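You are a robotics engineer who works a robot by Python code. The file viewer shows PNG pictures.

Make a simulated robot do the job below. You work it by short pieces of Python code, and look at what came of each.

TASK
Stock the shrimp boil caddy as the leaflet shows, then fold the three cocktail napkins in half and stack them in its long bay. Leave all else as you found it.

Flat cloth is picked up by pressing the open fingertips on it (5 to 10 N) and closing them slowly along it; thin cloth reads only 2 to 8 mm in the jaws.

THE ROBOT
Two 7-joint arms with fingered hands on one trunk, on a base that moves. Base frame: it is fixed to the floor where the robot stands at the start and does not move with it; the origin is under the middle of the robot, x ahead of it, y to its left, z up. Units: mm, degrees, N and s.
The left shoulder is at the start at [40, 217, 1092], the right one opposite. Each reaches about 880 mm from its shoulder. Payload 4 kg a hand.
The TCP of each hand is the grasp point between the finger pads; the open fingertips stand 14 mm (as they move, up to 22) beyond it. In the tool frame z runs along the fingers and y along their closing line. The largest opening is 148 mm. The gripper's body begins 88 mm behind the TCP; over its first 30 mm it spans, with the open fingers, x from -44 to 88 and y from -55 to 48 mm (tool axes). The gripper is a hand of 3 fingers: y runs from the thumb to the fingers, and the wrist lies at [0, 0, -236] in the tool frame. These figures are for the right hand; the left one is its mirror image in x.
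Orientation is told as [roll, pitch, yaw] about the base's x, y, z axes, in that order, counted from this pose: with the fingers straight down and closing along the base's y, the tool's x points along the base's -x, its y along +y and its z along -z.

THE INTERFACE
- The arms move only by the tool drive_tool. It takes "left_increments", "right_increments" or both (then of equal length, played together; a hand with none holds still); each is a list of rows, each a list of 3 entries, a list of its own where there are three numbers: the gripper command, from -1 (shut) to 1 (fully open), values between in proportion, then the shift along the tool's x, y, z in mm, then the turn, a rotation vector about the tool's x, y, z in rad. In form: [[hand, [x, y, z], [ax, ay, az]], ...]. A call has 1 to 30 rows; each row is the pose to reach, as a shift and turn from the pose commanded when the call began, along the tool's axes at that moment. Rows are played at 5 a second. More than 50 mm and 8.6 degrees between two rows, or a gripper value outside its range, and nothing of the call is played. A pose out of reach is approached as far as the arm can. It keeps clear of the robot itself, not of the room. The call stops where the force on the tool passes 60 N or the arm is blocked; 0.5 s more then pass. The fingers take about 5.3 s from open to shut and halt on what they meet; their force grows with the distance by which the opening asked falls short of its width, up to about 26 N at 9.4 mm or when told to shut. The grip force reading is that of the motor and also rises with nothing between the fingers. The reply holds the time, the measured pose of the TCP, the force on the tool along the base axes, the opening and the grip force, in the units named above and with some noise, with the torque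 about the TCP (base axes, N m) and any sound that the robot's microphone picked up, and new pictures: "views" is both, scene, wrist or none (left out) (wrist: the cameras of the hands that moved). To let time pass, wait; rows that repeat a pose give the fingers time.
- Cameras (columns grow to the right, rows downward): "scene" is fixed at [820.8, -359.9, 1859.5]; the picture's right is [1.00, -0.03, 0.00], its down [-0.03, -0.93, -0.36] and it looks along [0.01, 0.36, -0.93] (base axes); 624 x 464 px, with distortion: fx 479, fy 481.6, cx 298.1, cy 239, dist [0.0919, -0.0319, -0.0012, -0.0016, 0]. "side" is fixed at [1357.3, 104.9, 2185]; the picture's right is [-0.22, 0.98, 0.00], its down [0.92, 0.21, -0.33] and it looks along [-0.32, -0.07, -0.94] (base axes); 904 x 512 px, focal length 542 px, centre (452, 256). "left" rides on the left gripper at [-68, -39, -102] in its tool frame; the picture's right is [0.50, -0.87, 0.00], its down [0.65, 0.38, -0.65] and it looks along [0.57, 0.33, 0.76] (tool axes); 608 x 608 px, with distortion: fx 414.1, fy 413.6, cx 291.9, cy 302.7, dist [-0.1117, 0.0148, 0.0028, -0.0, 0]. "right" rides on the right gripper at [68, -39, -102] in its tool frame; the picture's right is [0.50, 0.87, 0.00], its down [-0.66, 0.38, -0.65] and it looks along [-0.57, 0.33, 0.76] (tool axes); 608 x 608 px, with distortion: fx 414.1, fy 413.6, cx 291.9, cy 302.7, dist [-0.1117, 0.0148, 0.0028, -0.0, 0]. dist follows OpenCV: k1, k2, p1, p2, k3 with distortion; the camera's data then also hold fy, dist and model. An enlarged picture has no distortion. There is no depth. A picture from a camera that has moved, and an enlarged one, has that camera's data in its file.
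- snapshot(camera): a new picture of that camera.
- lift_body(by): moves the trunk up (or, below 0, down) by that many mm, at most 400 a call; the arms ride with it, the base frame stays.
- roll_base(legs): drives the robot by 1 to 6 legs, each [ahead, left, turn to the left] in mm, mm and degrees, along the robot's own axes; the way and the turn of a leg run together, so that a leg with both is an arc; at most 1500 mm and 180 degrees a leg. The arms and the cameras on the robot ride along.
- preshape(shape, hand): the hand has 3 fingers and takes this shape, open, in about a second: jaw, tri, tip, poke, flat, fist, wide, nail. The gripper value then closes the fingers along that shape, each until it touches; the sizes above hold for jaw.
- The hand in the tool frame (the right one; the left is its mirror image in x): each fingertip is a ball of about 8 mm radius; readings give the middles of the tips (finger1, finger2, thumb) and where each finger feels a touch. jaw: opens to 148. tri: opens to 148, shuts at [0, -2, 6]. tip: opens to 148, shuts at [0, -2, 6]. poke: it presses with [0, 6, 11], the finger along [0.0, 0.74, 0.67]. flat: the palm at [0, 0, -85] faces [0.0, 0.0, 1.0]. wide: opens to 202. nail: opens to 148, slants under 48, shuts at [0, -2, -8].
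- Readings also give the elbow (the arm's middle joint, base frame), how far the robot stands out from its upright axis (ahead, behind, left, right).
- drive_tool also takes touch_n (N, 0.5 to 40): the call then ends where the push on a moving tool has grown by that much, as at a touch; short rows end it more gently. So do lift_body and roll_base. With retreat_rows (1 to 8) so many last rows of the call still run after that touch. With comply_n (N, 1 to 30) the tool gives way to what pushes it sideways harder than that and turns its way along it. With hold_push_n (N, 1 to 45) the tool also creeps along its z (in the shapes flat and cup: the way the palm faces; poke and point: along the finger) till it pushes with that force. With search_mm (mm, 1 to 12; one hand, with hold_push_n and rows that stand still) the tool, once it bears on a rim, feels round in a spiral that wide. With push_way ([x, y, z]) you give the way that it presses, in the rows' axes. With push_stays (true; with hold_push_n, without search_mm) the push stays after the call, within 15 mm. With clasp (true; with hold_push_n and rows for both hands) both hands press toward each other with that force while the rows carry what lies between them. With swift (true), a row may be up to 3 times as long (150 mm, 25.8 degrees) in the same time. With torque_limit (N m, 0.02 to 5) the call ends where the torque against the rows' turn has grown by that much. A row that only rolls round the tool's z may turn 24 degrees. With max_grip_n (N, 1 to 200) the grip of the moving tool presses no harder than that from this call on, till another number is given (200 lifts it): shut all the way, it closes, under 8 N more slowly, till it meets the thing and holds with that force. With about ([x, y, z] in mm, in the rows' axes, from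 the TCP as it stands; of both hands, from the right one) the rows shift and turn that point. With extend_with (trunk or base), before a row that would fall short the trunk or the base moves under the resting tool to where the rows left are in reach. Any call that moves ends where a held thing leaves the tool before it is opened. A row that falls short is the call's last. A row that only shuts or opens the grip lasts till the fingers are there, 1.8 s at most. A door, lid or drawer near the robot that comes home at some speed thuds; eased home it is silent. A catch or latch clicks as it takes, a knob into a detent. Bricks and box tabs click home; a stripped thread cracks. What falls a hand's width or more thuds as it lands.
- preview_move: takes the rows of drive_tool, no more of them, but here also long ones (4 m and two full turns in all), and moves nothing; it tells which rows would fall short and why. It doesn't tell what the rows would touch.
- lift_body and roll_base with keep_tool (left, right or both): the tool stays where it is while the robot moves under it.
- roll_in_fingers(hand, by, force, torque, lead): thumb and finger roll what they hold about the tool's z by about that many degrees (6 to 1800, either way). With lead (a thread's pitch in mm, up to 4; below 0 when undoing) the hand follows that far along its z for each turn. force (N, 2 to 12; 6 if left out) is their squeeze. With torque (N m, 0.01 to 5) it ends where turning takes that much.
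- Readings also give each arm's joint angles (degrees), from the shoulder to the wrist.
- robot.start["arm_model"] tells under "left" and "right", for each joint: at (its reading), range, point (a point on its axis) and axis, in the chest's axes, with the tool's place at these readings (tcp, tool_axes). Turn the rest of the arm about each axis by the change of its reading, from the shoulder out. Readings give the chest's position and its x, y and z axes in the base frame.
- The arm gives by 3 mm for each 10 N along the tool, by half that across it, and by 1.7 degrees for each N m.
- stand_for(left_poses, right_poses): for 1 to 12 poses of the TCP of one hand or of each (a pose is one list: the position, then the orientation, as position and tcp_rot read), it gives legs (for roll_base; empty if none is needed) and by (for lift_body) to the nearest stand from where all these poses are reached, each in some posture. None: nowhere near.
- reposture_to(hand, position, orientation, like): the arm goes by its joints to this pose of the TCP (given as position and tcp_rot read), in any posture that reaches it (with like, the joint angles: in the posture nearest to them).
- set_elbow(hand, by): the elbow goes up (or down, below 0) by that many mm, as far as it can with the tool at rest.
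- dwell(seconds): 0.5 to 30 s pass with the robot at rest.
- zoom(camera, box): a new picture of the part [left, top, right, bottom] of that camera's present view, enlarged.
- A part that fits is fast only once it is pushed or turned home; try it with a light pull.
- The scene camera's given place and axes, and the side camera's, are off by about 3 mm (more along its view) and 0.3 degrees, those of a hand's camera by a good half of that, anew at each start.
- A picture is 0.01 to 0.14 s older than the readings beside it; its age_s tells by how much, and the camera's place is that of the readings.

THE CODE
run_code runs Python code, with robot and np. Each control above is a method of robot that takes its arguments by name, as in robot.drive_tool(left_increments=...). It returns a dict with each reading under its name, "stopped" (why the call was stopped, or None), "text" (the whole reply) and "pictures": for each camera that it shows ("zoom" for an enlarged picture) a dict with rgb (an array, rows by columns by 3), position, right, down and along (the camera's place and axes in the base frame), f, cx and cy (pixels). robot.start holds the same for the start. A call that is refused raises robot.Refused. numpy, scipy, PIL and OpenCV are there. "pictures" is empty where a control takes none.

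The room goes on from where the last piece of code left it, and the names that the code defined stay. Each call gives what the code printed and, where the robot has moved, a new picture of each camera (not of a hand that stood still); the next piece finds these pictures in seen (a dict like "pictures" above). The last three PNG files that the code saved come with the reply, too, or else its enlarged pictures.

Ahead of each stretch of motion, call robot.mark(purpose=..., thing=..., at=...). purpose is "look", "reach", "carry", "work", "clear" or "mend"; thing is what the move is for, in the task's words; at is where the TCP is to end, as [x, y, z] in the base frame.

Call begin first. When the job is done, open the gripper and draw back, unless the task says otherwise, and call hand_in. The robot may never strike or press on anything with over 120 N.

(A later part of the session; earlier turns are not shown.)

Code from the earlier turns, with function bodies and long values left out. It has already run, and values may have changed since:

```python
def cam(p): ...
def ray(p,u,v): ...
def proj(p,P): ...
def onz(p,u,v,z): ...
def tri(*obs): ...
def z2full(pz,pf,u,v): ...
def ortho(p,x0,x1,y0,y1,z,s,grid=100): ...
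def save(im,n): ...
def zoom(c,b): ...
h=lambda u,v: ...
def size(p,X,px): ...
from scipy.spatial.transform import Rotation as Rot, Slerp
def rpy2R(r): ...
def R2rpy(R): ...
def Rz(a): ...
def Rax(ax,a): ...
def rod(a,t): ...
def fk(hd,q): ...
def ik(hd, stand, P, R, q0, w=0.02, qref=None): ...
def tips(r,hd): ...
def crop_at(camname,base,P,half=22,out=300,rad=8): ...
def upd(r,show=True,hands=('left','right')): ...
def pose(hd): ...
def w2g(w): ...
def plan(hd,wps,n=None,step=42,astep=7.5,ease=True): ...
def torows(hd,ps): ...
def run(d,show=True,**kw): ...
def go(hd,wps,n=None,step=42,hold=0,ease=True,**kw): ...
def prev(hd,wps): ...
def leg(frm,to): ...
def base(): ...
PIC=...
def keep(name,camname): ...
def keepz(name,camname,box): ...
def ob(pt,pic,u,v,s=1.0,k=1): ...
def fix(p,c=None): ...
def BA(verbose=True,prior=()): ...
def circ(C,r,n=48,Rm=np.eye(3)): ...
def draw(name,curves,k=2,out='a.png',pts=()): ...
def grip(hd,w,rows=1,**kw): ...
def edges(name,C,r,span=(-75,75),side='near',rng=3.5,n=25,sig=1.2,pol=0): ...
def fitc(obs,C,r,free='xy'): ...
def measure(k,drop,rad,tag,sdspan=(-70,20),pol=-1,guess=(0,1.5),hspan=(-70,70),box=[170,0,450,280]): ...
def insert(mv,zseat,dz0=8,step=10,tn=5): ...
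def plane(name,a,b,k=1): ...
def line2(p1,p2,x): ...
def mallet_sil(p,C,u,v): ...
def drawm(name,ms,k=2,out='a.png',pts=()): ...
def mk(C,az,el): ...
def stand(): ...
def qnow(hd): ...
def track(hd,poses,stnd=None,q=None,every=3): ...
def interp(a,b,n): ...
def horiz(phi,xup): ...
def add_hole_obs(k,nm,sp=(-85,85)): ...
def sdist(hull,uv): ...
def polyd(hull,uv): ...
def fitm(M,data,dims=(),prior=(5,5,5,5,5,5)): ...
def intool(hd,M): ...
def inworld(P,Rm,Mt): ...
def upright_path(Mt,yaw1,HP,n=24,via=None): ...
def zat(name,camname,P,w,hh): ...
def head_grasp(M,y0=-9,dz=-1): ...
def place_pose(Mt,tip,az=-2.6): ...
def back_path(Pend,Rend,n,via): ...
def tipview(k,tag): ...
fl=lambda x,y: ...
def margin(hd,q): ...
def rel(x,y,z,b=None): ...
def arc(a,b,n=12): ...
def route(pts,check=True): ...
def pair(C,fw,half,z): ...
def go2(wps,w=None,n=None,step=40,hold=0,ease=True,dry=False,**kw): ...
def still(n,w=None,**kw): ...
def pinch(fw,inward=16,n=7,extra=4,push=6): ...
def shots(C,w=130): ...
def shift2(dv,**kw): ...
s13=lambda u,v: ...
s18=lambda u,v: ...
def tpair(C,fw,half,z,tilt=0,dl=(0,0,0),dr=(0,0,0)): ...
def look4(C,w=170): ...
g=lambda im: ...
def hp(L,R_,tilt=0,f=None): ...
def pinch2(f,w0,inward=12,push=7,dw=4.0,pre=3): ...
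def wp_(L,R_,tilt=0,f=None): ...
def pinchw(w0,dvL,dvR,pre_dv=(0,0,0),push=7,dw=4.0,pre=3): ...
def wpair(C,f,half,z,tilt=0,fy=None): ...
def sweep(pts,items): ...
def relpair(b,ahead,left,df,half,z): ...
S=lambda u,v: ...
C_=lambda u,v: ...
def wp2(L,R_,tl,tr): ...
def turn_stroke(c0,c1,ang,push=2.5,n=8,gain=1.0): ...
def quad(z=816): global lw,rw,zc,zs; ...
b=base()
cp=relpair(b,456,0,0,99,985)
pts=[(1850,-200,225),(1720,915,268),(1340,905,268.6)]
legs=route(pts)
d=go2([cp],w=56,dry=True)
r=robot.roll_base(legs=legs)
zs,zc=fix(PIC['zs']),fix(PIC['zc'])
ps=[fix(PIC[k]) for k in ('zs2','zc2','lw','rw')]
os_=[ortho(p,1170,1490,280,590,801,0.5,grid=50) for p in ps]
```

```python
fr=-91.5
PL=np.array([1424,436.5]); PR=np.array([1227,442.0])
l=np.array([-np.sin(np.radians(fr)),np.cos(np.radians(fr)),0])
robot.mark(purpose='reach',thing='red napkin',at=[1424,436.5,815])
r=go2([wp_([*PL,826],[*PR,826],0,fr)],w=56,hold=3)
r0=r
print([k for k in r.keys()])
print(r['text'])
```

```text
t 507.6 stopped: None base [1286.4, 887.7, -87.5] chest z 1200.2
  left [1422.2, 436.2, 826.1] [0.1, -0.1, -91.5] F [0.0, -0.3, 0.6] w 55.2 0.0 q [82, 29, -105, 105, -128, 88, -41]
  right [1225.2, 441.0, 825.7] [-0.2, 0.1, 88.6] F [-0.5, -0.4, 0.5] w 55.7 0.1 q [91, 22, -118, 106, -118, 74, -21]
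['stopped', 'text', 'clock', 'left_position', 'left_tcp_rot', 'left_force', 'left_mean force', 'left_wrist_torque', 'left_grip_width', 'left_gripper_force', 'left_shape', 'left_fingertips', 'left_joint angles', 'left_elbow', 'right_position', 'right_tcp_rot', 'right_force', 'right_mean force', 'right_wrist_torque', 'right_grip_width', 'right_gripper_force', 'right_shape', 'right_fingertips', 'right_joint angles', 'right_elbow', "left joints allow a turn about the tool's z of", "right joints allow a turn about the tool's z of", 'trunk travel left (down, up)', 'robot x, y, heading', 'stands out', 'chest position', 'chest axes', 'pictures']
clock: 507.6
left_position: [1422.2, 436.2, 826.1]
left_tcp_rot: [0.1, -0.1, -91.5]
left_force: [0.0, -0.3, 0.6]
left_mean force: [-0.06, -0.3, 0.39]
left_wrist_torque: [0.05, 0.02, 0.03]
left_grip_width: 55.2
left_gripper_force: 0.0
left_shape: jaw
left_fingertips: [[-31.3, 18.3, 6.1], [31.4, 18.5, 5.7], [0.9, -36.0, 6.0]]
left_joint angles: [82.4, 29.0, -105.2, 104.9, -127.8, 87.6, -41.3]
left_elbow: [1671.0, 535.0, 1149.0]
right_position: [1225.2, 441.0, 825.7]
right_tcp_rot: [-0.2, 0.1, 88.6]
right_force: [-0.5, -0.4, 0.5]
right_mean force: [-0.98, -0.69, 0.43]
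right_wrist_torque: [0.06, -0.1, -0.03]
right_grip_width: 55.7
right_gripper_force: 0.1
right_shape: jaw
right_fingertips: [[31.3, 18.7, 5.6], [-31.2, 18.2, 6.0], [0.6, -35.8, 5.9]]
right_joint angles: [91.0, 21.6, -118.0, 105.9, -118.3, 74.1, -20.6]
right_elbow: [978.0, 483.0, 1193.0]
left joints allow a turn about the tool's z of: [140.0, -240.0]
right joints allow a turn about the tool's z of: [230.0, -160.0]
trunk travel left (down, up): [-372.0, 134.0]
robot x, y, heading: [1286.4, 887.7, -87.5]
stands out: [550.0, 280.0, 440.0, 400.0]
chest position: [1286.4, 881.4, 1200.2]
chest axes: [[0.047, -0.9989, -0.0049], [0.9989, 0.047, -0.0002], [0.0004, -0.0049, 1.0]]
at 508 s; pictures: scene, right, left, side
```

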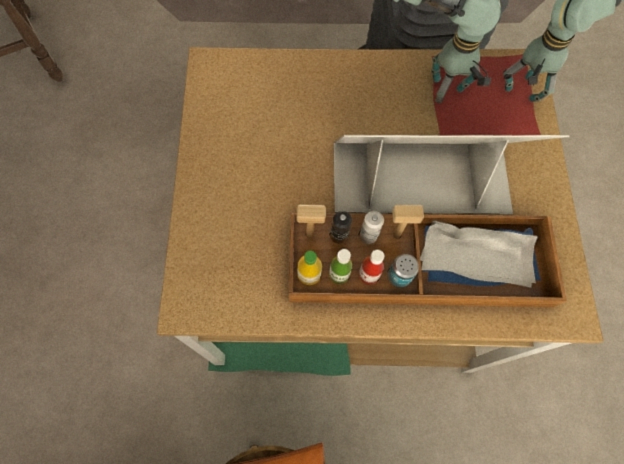

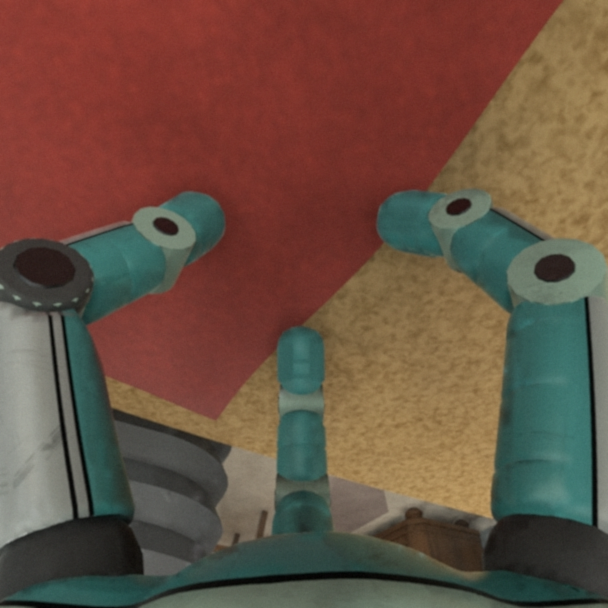

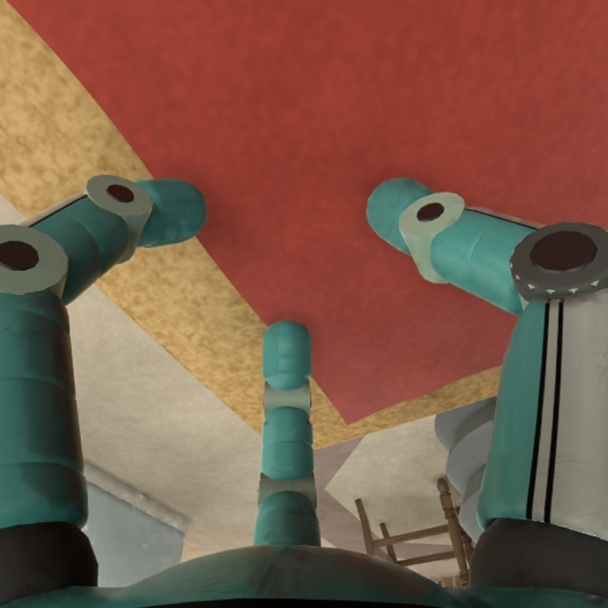

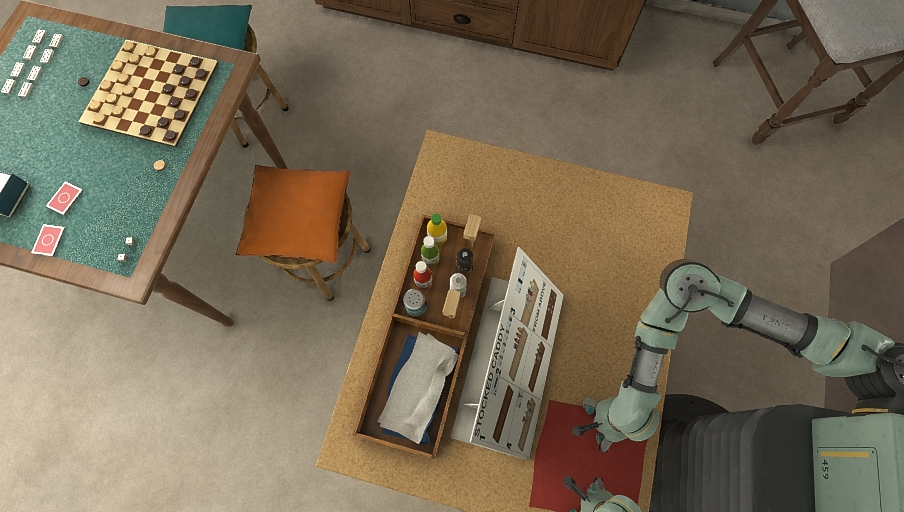

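```python
s=robot.snapshot(camera='left'); print([k for k in s.keys()])
T0={h:np.array(r0[h+'_wrist_torque']) for h in ('left','right')}; F0={h:np.array(r0[h+'_mean force']) for h in ('left','right')}
r=go2([wp_([1425,436.5,811],[1228,442,811],0,fr)],w=56,n=3,touch_n=3)
d={hd:[(pose(hd)[0],pose(hd)[1],w2g(56))]*4 for hd in ('left','right')}
r=run(d,hold_push_n=8.5); r1=r
print(r['text'])
def cop(r):
    for h in ('left','right'):
        F=np.array(r.get(h+'_mean force',r[h+'_force']))-F0[h]; T=np.array(r[h+'_wrist_torque'])-T0[h]
        # contact plane 14 mm below TCP
        zc=-0.014; cy=(T[0]+zc*F[1])/F[2]; cx=(zc*F[0]-T[1])/F[2]
        print(h,'F',F.round(2),'T',T.round(3),'cop mm',round(cx*1000,1),round(cy*1000,1))
cop(r)
```

```text
['stopped', 'text', 'taken', 'pictures']
t 509.0 stopped: stopped in row 3 (right hand): the force on the tool changed by as much as was asked; the commanded pose now lies on the row's line, as far along as the tool got base [1286.4, 887.7, -87.5] chest z 1200.1
  left [1424.5, 436.6, 815.8] [0.1, 0.0, -91.5] F [0.1, -0.3, 1.1] w 55.4 0.2 q [81, 29, -106, 104, -128, 87, -41]
  right [1226.4, 441.0, 815.8] [-0.1, 0.1, 88.6] F [-0.8, -0.2, 3.8] w 56.1 0.0 q [90, 21, -118, 105, -119, 74, -20]
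t 510.5 stopped: None base [1286.4, 887.7, -87.5] chest z 1200.2
  left [1424.4, 436.8, 815.4] [0.2, 0.0, -91.5] F [1.4, 0.6, 8.6] w 56.1 0.0 q [81, 29, -106, 104, -128, 87, -42]
  right [1226.5, 441.4, 815.3] [0.1, -0.1, 88.6] F [-1.5, -0.3, 7.9] w 56.8 0.0 q [90, 21, -118, 104, -119, 74, -21]
clock: 510.5
left_position: [1424.4, 436.8, 815.4]
left_tcp_rot: [0.2, 0.0, -91.5]
left_force: [1.4, 0.6, 8.6]
left_mean force: [1.17, 0.27, 6.77]
left_wrist_torque: [0.15, -0.06, 0.01]
left_grip_width: 56.1
left_gripper_force: 0.0
left_shape: jaw
left_fingertips: [[-31.3, 18.3, 6.1], [31.4, 18.5, 5.7], [0.9, -36.0, 6.0]]
left_joint angles: [81.2, 28.8, -105.7, 103.8, -128.3, 86.7, -41.5]
left_elbow: [1670.0, 536.0, 1142.0]
right_position: [1226.5, 441.4, 815.3]
right_tcp_rot: [0.1, -0.1, 88.6]
right_force: [-1.5, -0.3, 7.9]
right_mean force: [-1.39, -0.39, 6.44]
right_wrist_torque: [0.07, 0.05, 0.02]
right_grip_width: 56.8
right_gripper_force: 0.0
right_shape: jaw
right_fingertips: [[31.5, 18.0, 5.1], [-31.2, 18.2, 6.0], [0.6, -35.8, 5.9]]
right_joint angles: [89.7, 20.8, -118.4, 104.4, -118.7, 73.8, -20.8]
right_elbow: [983.0, 482.0, 1185.0]
left joints allow a turn about the tool's z of: [140.0, -240.0]
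right joints allow a turn about the tool's z of: [230.0, -160.0]
trunk travel left (down, up): [-372.0, 134.0]
robot x, y, heading: [1286.4, 887.7, -87.5]
stands out: [550.0, 280.0, 440.0, 390.0]
chest position: [1286.2, 882.9, 1200.2]
chest axes: [[0.047, -0.9989, -0.0035], [0.9989, 0.047, -0.0001], [0.0003, -0.0035, 1.0]]
left F [1.2 0.6 6.4] T [ 0.1 -0.1 -0. ] cop mm 9.8 14.4
right F [-0.4  0.3  6. ] T [0.  0.1 0.1] cop mm -24.0 1.0
at 510 s; pictures: scene, right, left, side
```

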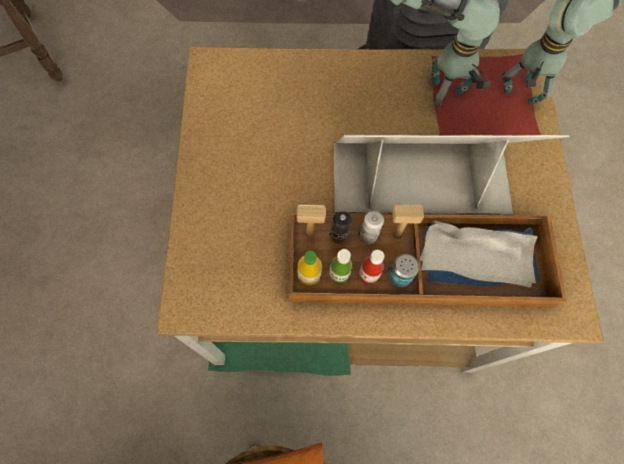

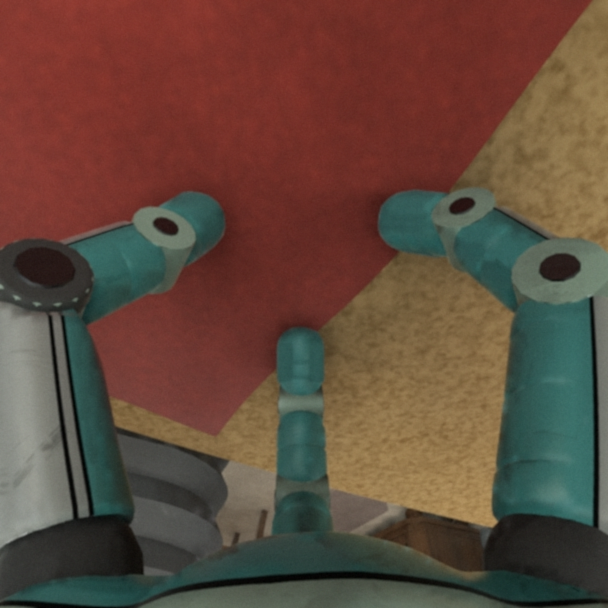

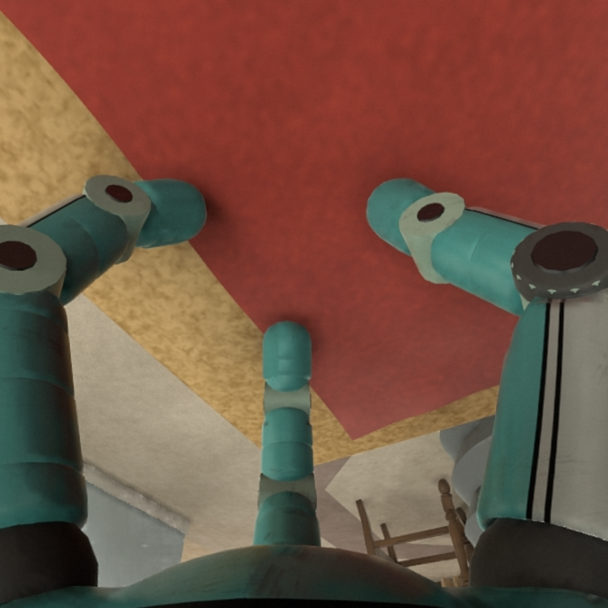

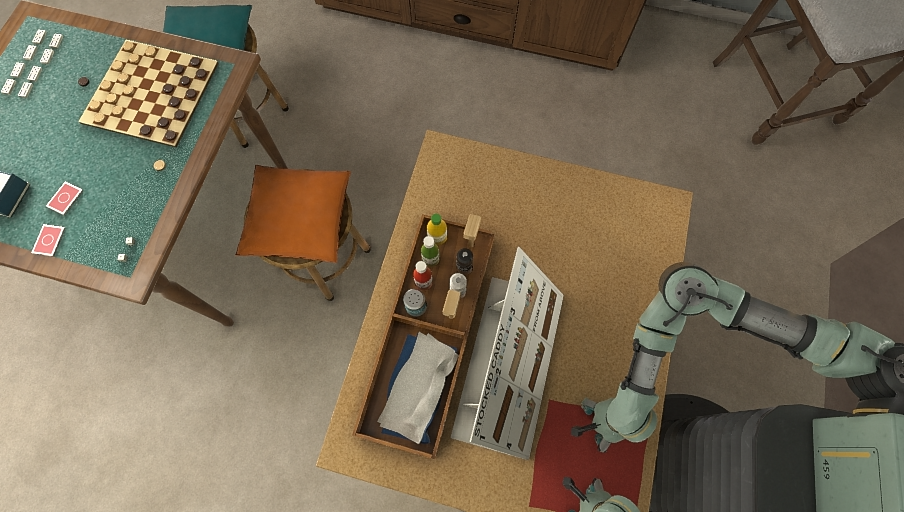

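```python
robot.mark(purpose='reach',thing='red napkin',at=[1414,437,815])
def pstage(ws,wa,push=8.5,tl=0,tr=0,dyl=0,dyr=0,rate=10/50.):
    d={}
    for hd,sg,tt,dy in (('left',-1,tl,dyl),('right',1,tr,dyr)):
        P,Rm=pose(hd); Rn=Rot.from_rotvec(np.radians(tt)*l).as_matrix()@Rm
        d[hd]=[(P+sg*l*rate*(wa-max(w,6))+np.array([0,dy,0])*(wa-max(w,6))/(wa-max(ws[-1],6)),Rn,w2g(w)) for w in ws]
    r=run(d,hold_push_n=push); print('  tips',r['left_fingertips'],r['right_fingertips'],r['left_wrist_torque'],r['right_wrist_torque']); return r
def redview():
    zat('zs2','side',[1330,435,800],170,170); zat('zc2','scene',[1330,435,800],150,120); keep('lw','left'); keep('rw','right')
    ps=[fix(PIC[k]) for k in ('zs2','zc2','lw','rw')]
    os_=[ortho(p,1170,1490,280,590,801,0.5,grid=50) for p in ps]
    save(np.vstack([np.hstack(os_[:2]),np.hstack(os_[2:])]),'b.png'); return ps
ps0=redview()
r=pstage([52.5,49,45.5,42,38.5],56)
ps1=redview()
```

```text
t 515.9 stopped: None base [1286.5, 887.7, -87.5] chest z 1200.2
  left [1420.6, 436.1, 813.3] [-0.1, -0.2, -91.6] F [0.8, 0.5, 9.2] w 26.0 0.7 q [81, 28, -106, 104, -128, 86, -41]
  right [1232.1, 441.3, 813.8] [-0.4, 0.1, 88.7] F [1.1, -0.8, 4.6] w 33.8 2.1 q [89, 20, -118, 104, -119, 73, -20]
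  tips [[-15.3, 9.0, 3.7], [15.1, 8.6, 4.1], [-0.3, -16.0, 5.3]] [[17.3, 10.4, 3.9], [-17.4, 10.3, 4.5], [0.4, -22.0, 5.0]] [-0.01, 0.07, 0.01] [0.04, -0.29, -0.04]
at 516 s; pictures: scene, right, left, side, b.png
```

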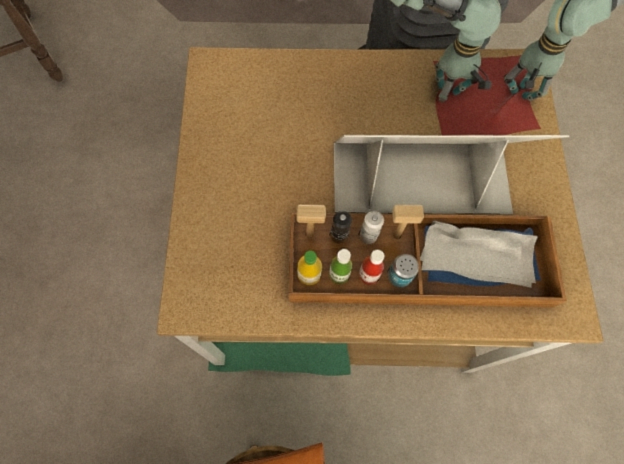

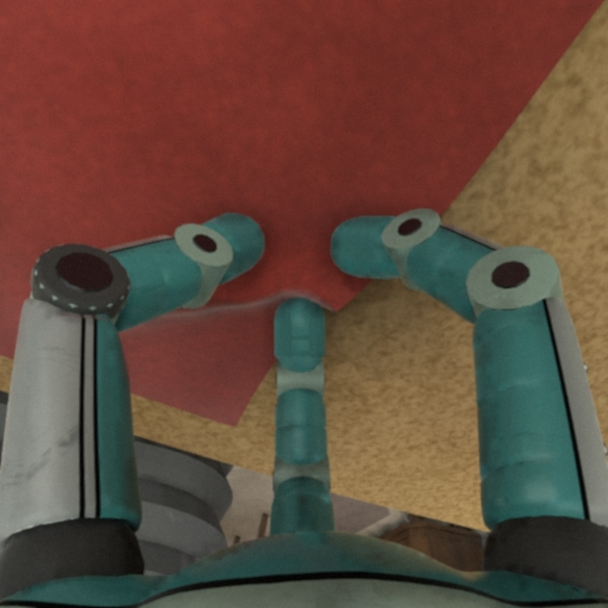

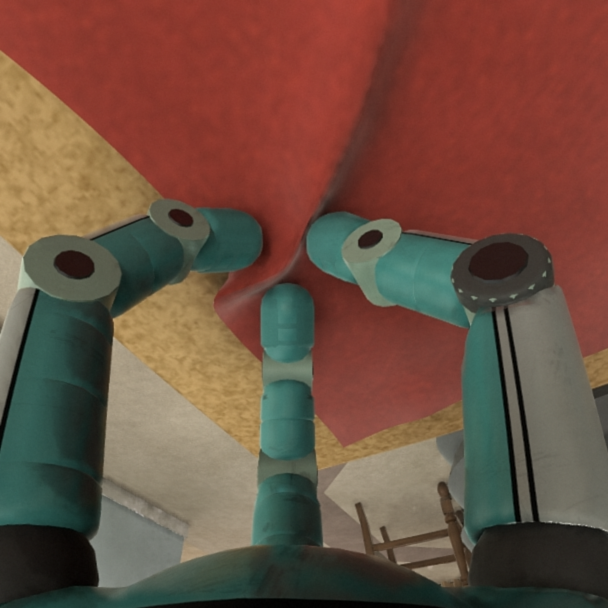

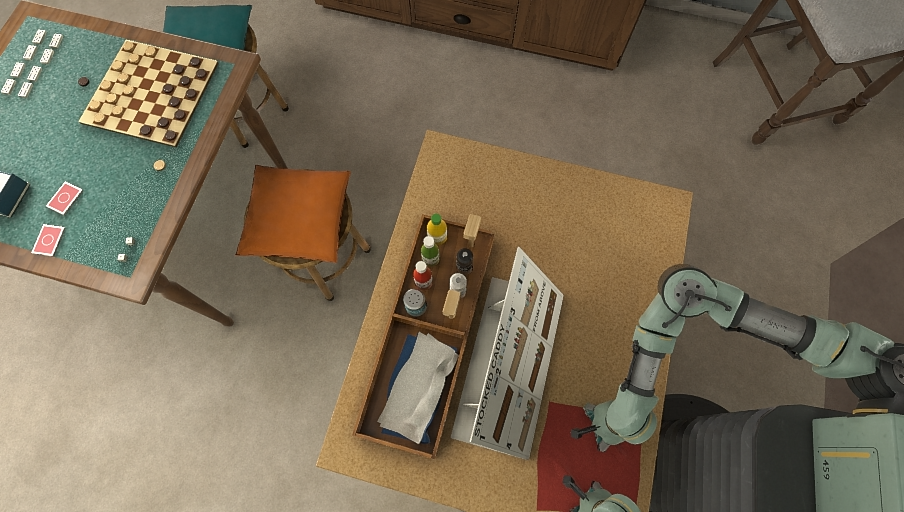

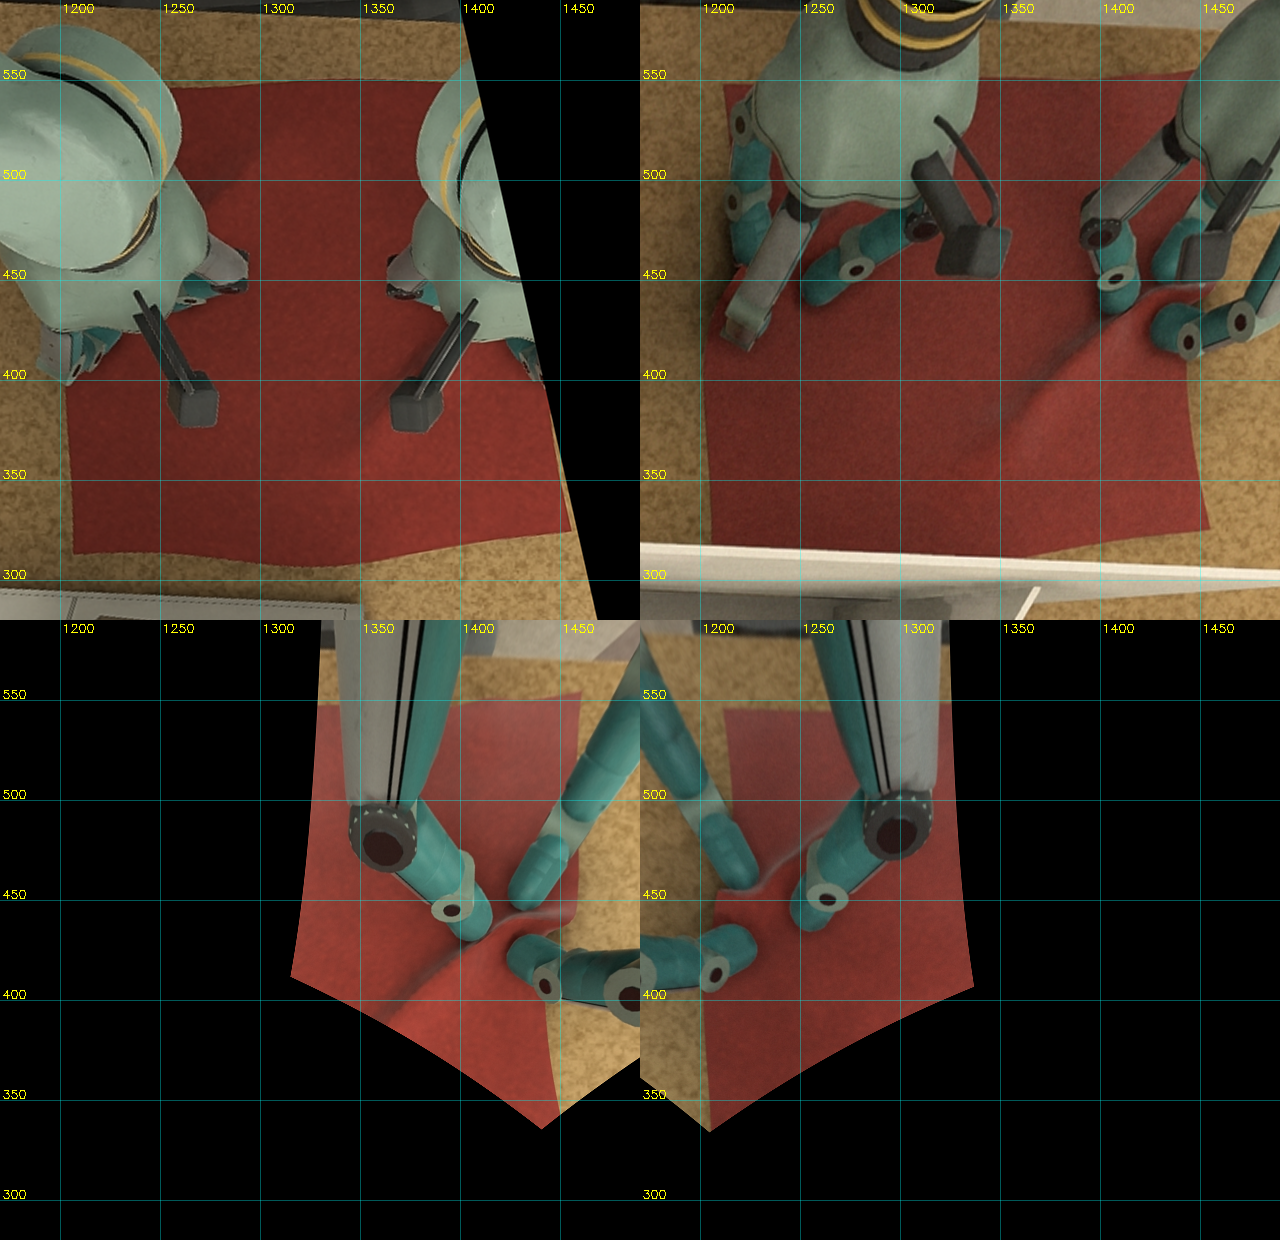

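```python
fwd_=np.array([np.cos(np.radians(fr)),np.sin(np.radians(fr)),0])
ws=[38.5,38.5,35,31.5,28,24.5,21,17.5,14,0,0,0,0]
d={}
for hd,sg in (('left',-1),('right',1)):
    P,Rm=pose(hd); rv=np.radians(5)*sg*fwd_+np.radians(1.5)*sg*l
    d[hd]=[(P+sg*l*6*(38.5-max(w,6))/32.5,Rot.from_rotvec(rv*min(1,(i+1)/2)).as_matrix()@Rm,w2g(w)) for i,w in enumerate(ws)]
    Rn=d[hd][-1][1]; print(hd,'thumb dz',(Rn@np.array([0,-16,6.])-Rm@np.array([0,-16,6.]))[2].round(2),'tips dz',[(float((Rn@np.array([s*15,9,6.]))[1].round()),float((Rn@np.array([s*15,9,6.])-Rm@np.array([s*15,9,6.]))[2].round(2))) for s in (-1,1)])
r=run(d,hold_push_n=8.5); print('  tips',r['left_fingertips'],r['right_fingertips'])
ps2=redview()
```

```text
left thumb dz 1.42 tips dz [(-15.0, -0.36), (15.0, -1.15)]
right thumb dz 1.42 tips dz [(15.0, -0.37), (-15.0, -1.14)]
t 519.9 stopped: None base [1286.4, 887.7, -87.5] chest z 1200.3
  left [1415.3, 436.1, 810.7] [-5.1, -1.8, -91.4] F [2.1, -0.7, 7.5] w 16.8 26.3 q [78, 31, -103, 105, -129, 82, -40]
  right [1235.8, 441.9, 810.7] [-5.0, -1.4, 88.3] F [-2.3, 1.9, 8.1] w 17.0 25.8 q [87, 23, -116, 104, -117, 70, -22]
  tips [[-5.5, 6.0, 0.9], [7.3, -2.6, -0.2], [-0.1, -9.0, 2.1]] [[6.1, -1.1, 0.0], [-6.6, 5.1, 0.5], [0.9, -9.0, 2.2]]
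at 520 s; pictures: scene, right, left, side, b.png
```

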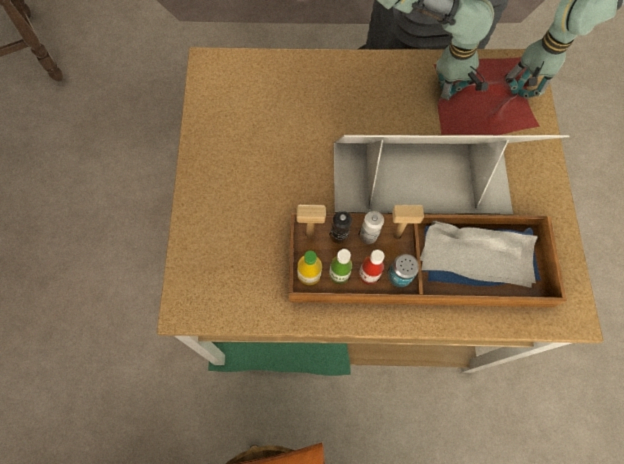

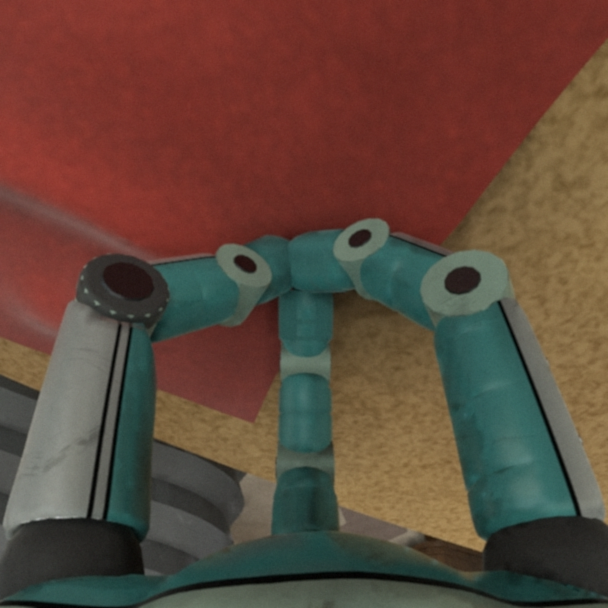

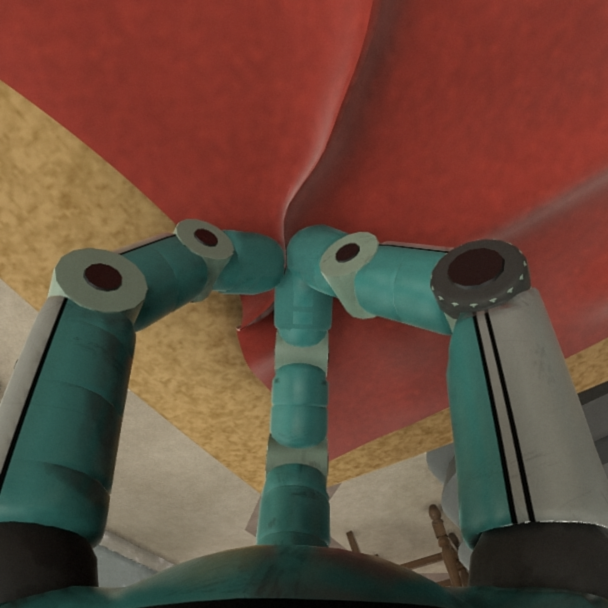

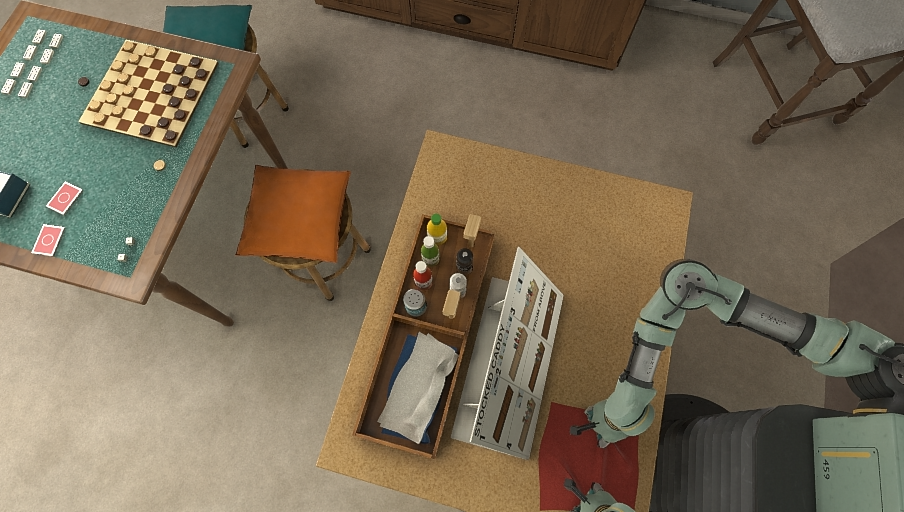

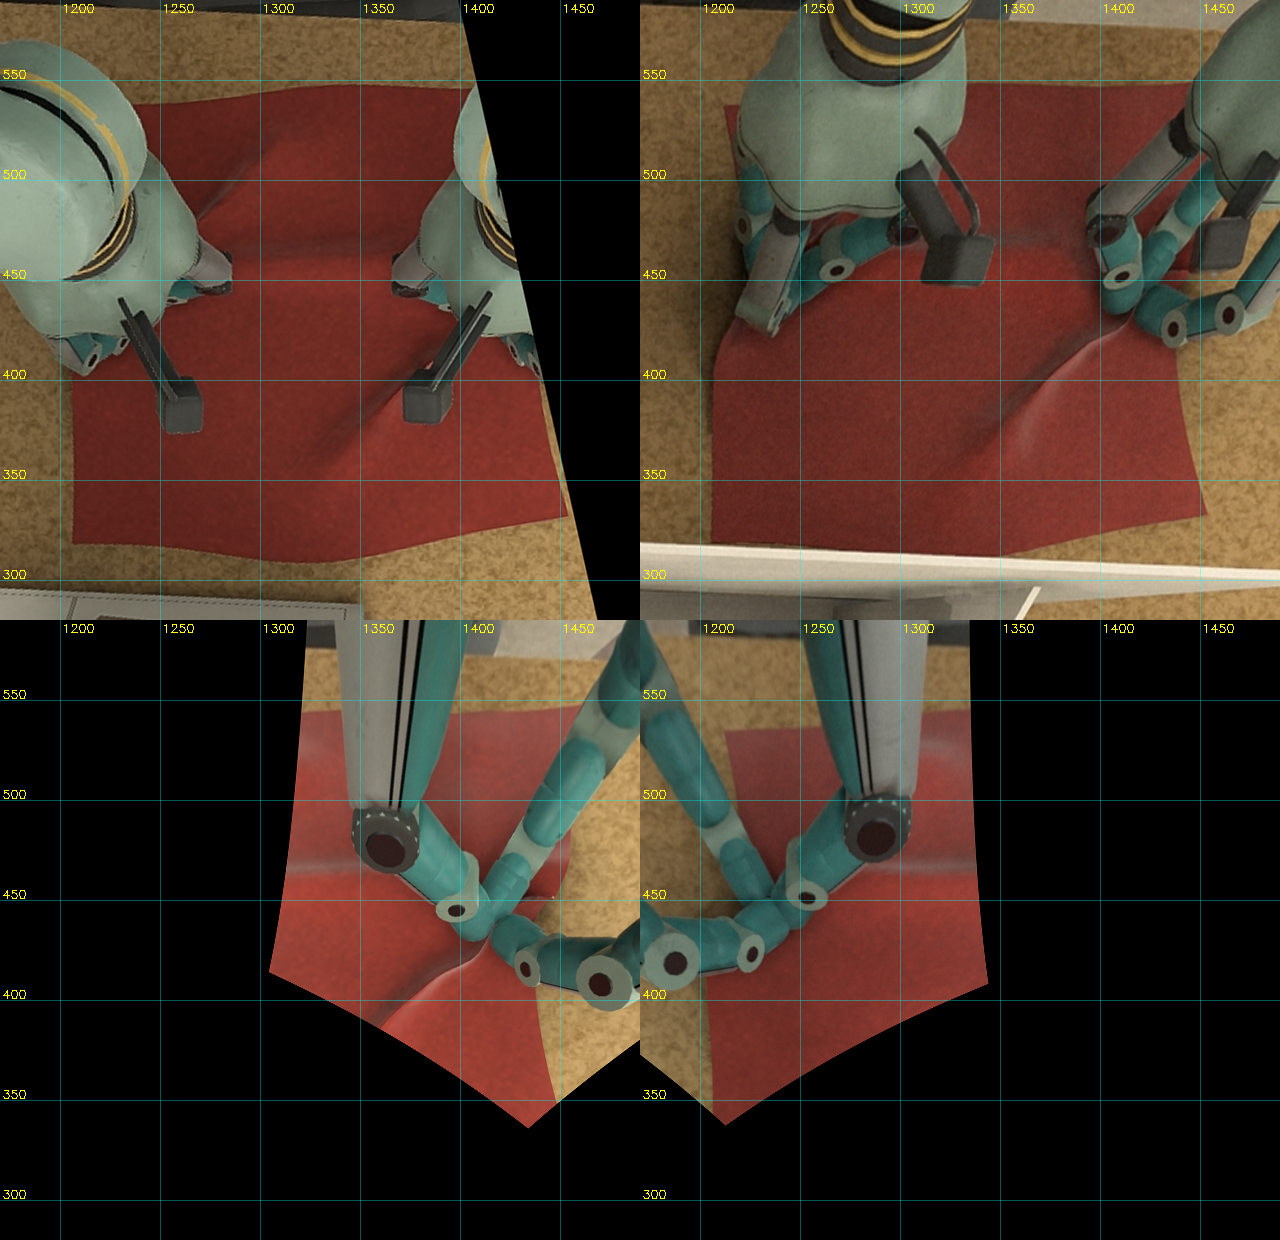

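```python
robot.mark(purpose='carry',thing='red napkin',at=[1153,35,842])
r=go2([wp_([1417,436,845],[1234,442,845],0,fr)],w=0,step=12)
ps3=redview()
```

```text
t 521.3 stopped: None base [1286.4, 887.7, -87.5] chest z 1200.2
  left [1416.7, 436.4, 841.2] [0.1, 0.3, -91.4] F [-0.1, 0.0, 0.6] w 16.3 26.1 q [84, 28, -105, 105, -126, 89, -41]
  right [1235.1, 441.5, 841.1] [0.0, -0.2, 88.7] F [-0.9, -0.8, -0.4] w 16.6 25.5 q [92, 20, -117, 106, -117, 76, -21]
at 522 s; pictures: scene, right, left, side, b.png
```

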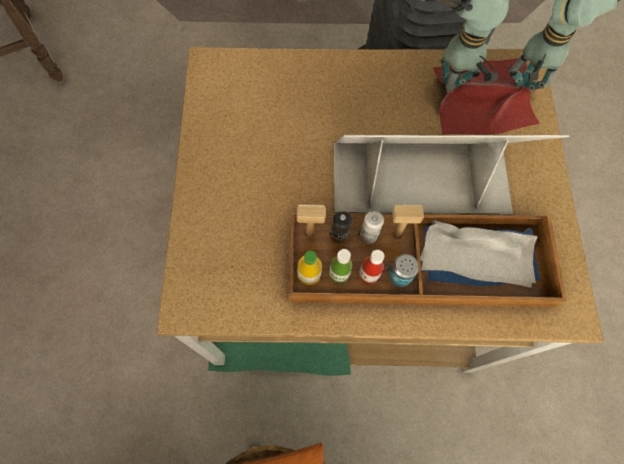

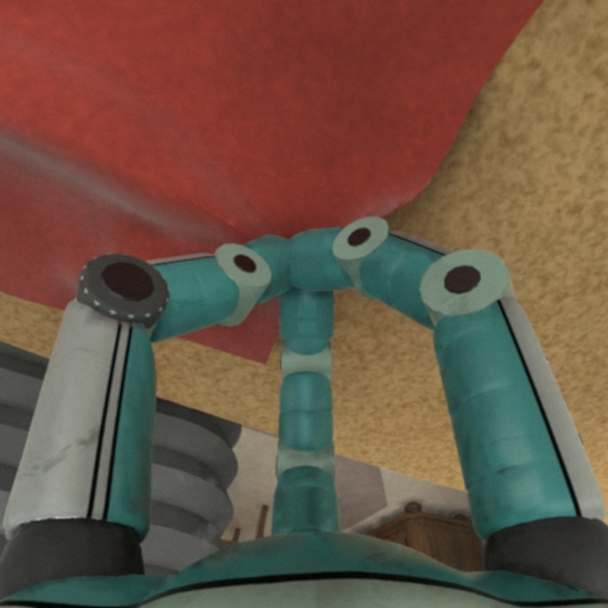

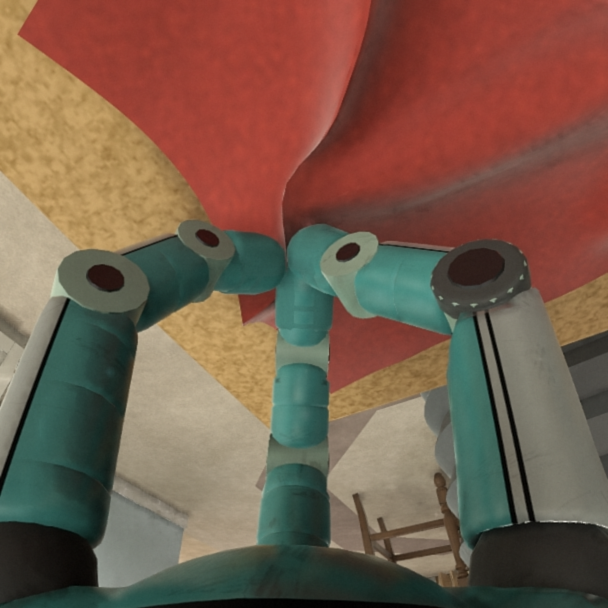

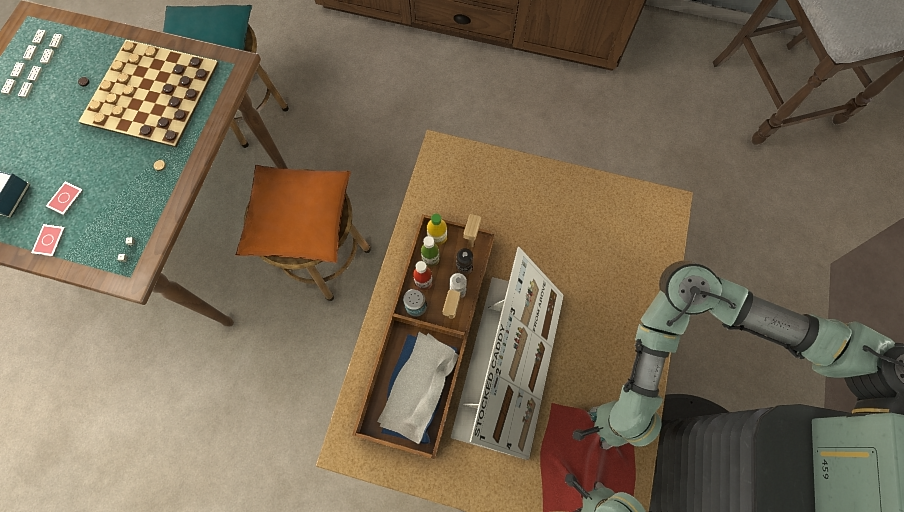

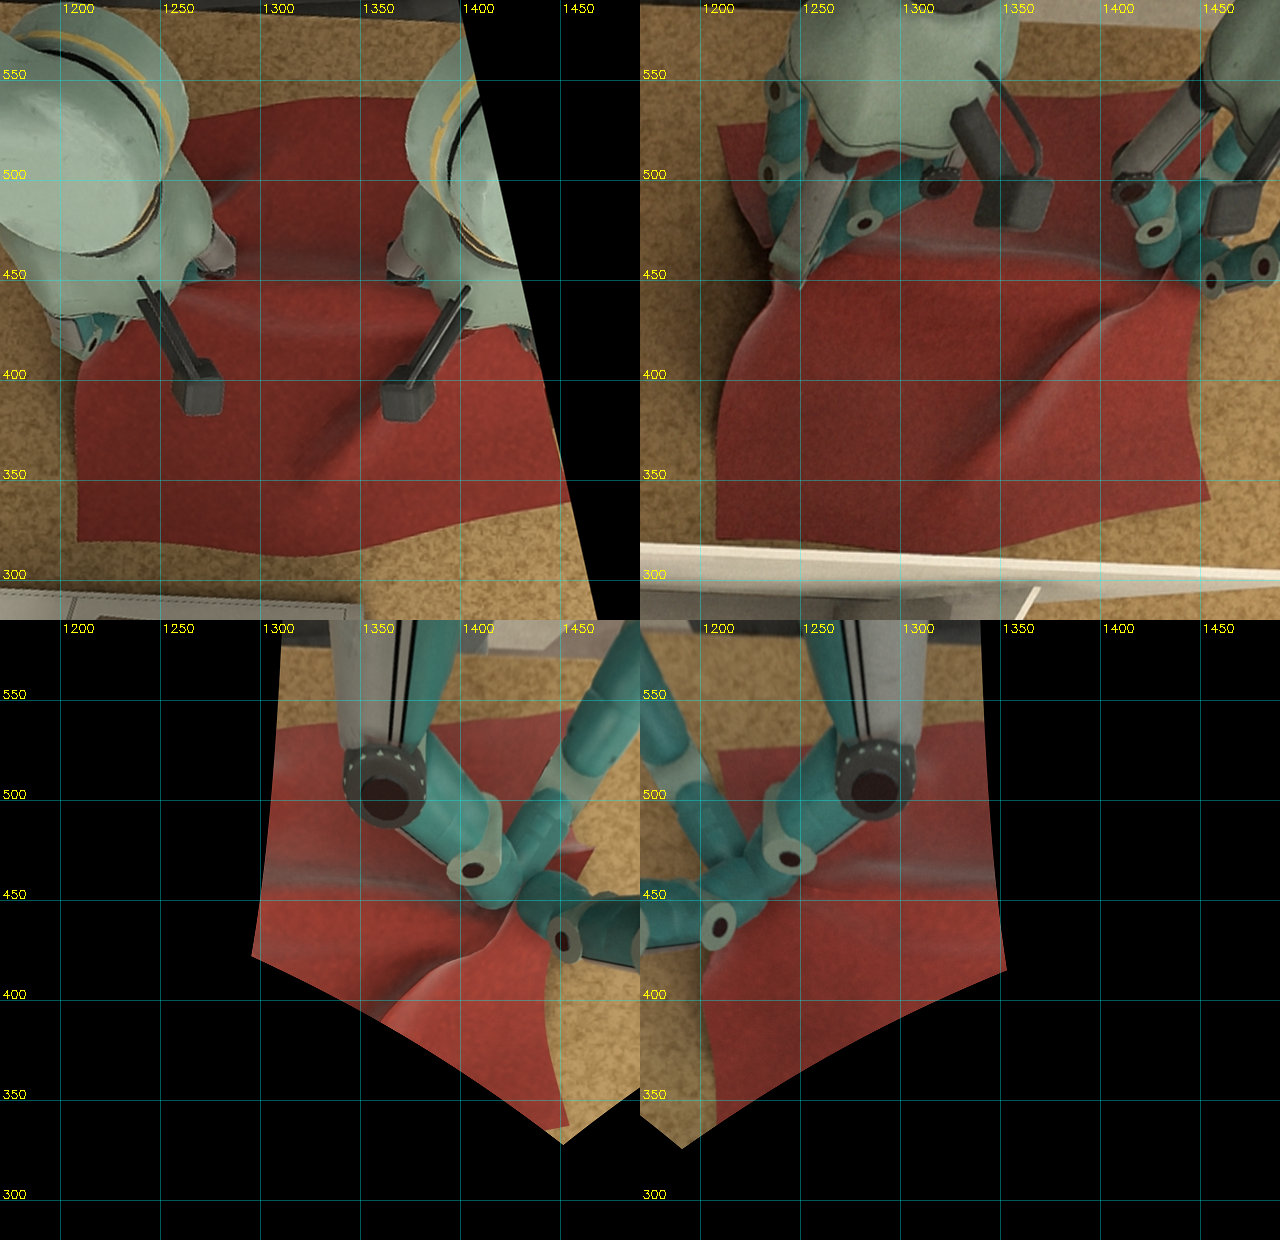

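```python
b=base()
cp=relpair(b,412,169,-23.2,92.5,1008)
mid=wp_([1424,440,935],[1240,449,935],0,fr-2)
print({k:v[0] for k,v in cp.items()})
r=go2([mid,cp],w=0,step=24)
pts=[(1730,915,-93),(1855,-200,-135)]
legs=route(pts)
r=robot.roll_base(legs=legs); upd(r)
print(base())
```

```text
{'left': array([1559.7,  450.8, 1008. ]), 'right': array([1386.7,  516.2, 1008. ])}
t 527.0 stopped: None base [1286.4, 887.7, -87.5] chest z 1200.2
  left [1559.7, 450.7, 1008.2] [0.2, 0.1, -110.8] F [-0.6, -0.4, 0.3] w 15.4 25.9 q [108, 50, -106, 114, -112, 101, -83]
  right [1387.3, 516.2, 1007.8] [0.1, -0.2, 69.5] F [-0.8, -0.1, 0.2] w 16.3 26.5 q [107, 1, -100, 104, -103, 92, 6]
leg [-29.2, 443.6, -5.5] min clearance to table 24 x range 1286.0 1730.0 y range 888.0 915.0
leg [989.8, 580.6, -42.0] min clearance to table 57 x range 1730.0 1905.0 y range -200.0 915.0
t 536.7 stopped: None base [1847.8, -195.9, -134.9] chest z 1200.2
  left [1709.0, -692.3, 1007.7] [-0.1, 0.2, -158.6] F [-0.1, 0.8, -0.1] w 15.2 26.2 q [108, 50, -106, 114, -112, 101, -83]
  right [1640.7, -520.0, 1007.1] [0.1, -0.2, 21.7] F [-0.7, 0.1, -0.2] w 16.3 25.9 q [107, 1, -100, 104, -103, 92, 6]
[1847.8 -195.9 -134.9]
at 537 s; pictures: scene, right, left, side
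```

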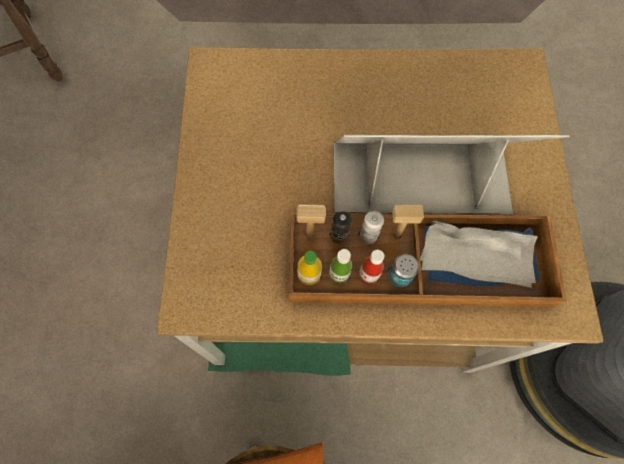

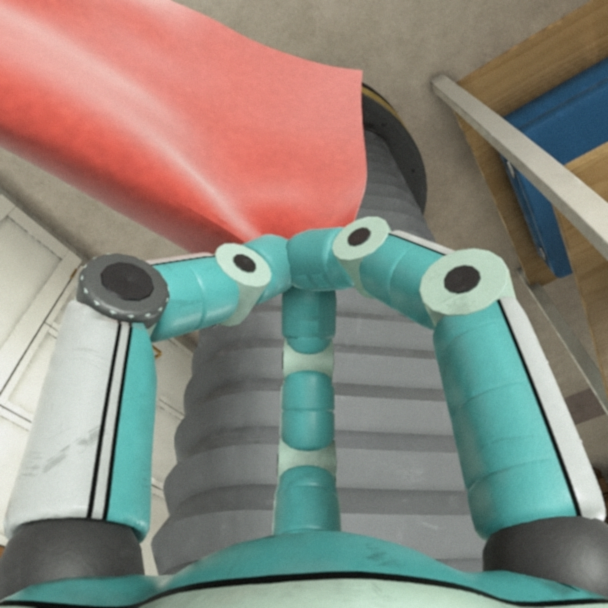

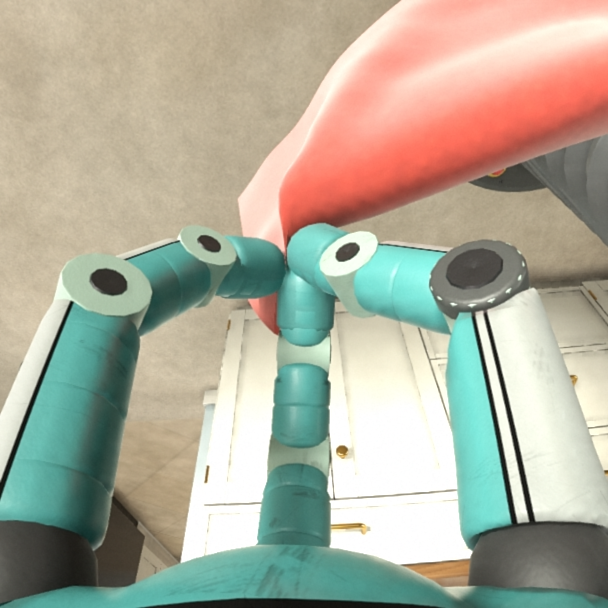

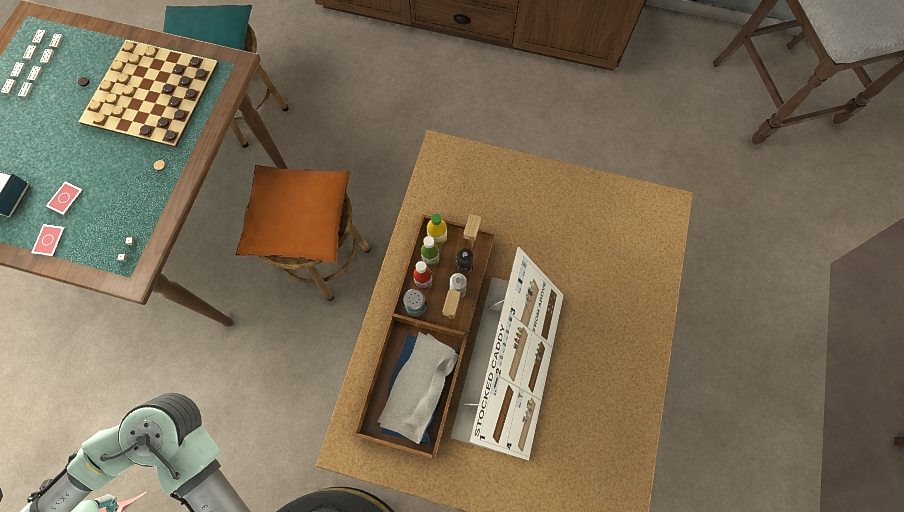

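```python
legs=route([(1534,-513,-249)])
r=robot.roll_base(legs=legs); upd(r)
print(base())
zs,zc,lw,rw=look4([1230,-150,930],200)
```

```text
leg [286.4, 445.2, -114.1] min clearance to table 36 x range 1534.0 1854.0 y range -518.0 -196.0
t 542.7 stopped: None base [1540.3, -515.3, 112.4] chest z 1200.2
  left [1134.5, -198.7, 1008.4] [-0.1, 0.1, 88.9] F [0.3, -0.2, -0.1] w 14.5 26.1 q [108, 50, -106, 114, -112, 101, -83]
  right [1319.9, -201.7, 1007.7] [0.1, -0.2, -90.8] F [-0.1, 1.1, -0.5] w 15.0 25.8 q [107, 1, -100, 104, -103, 92, 7]
[1540.3 -515.3  112.4]
at 544 s; pictures: scene, right, left, side, a.png, b.png
```

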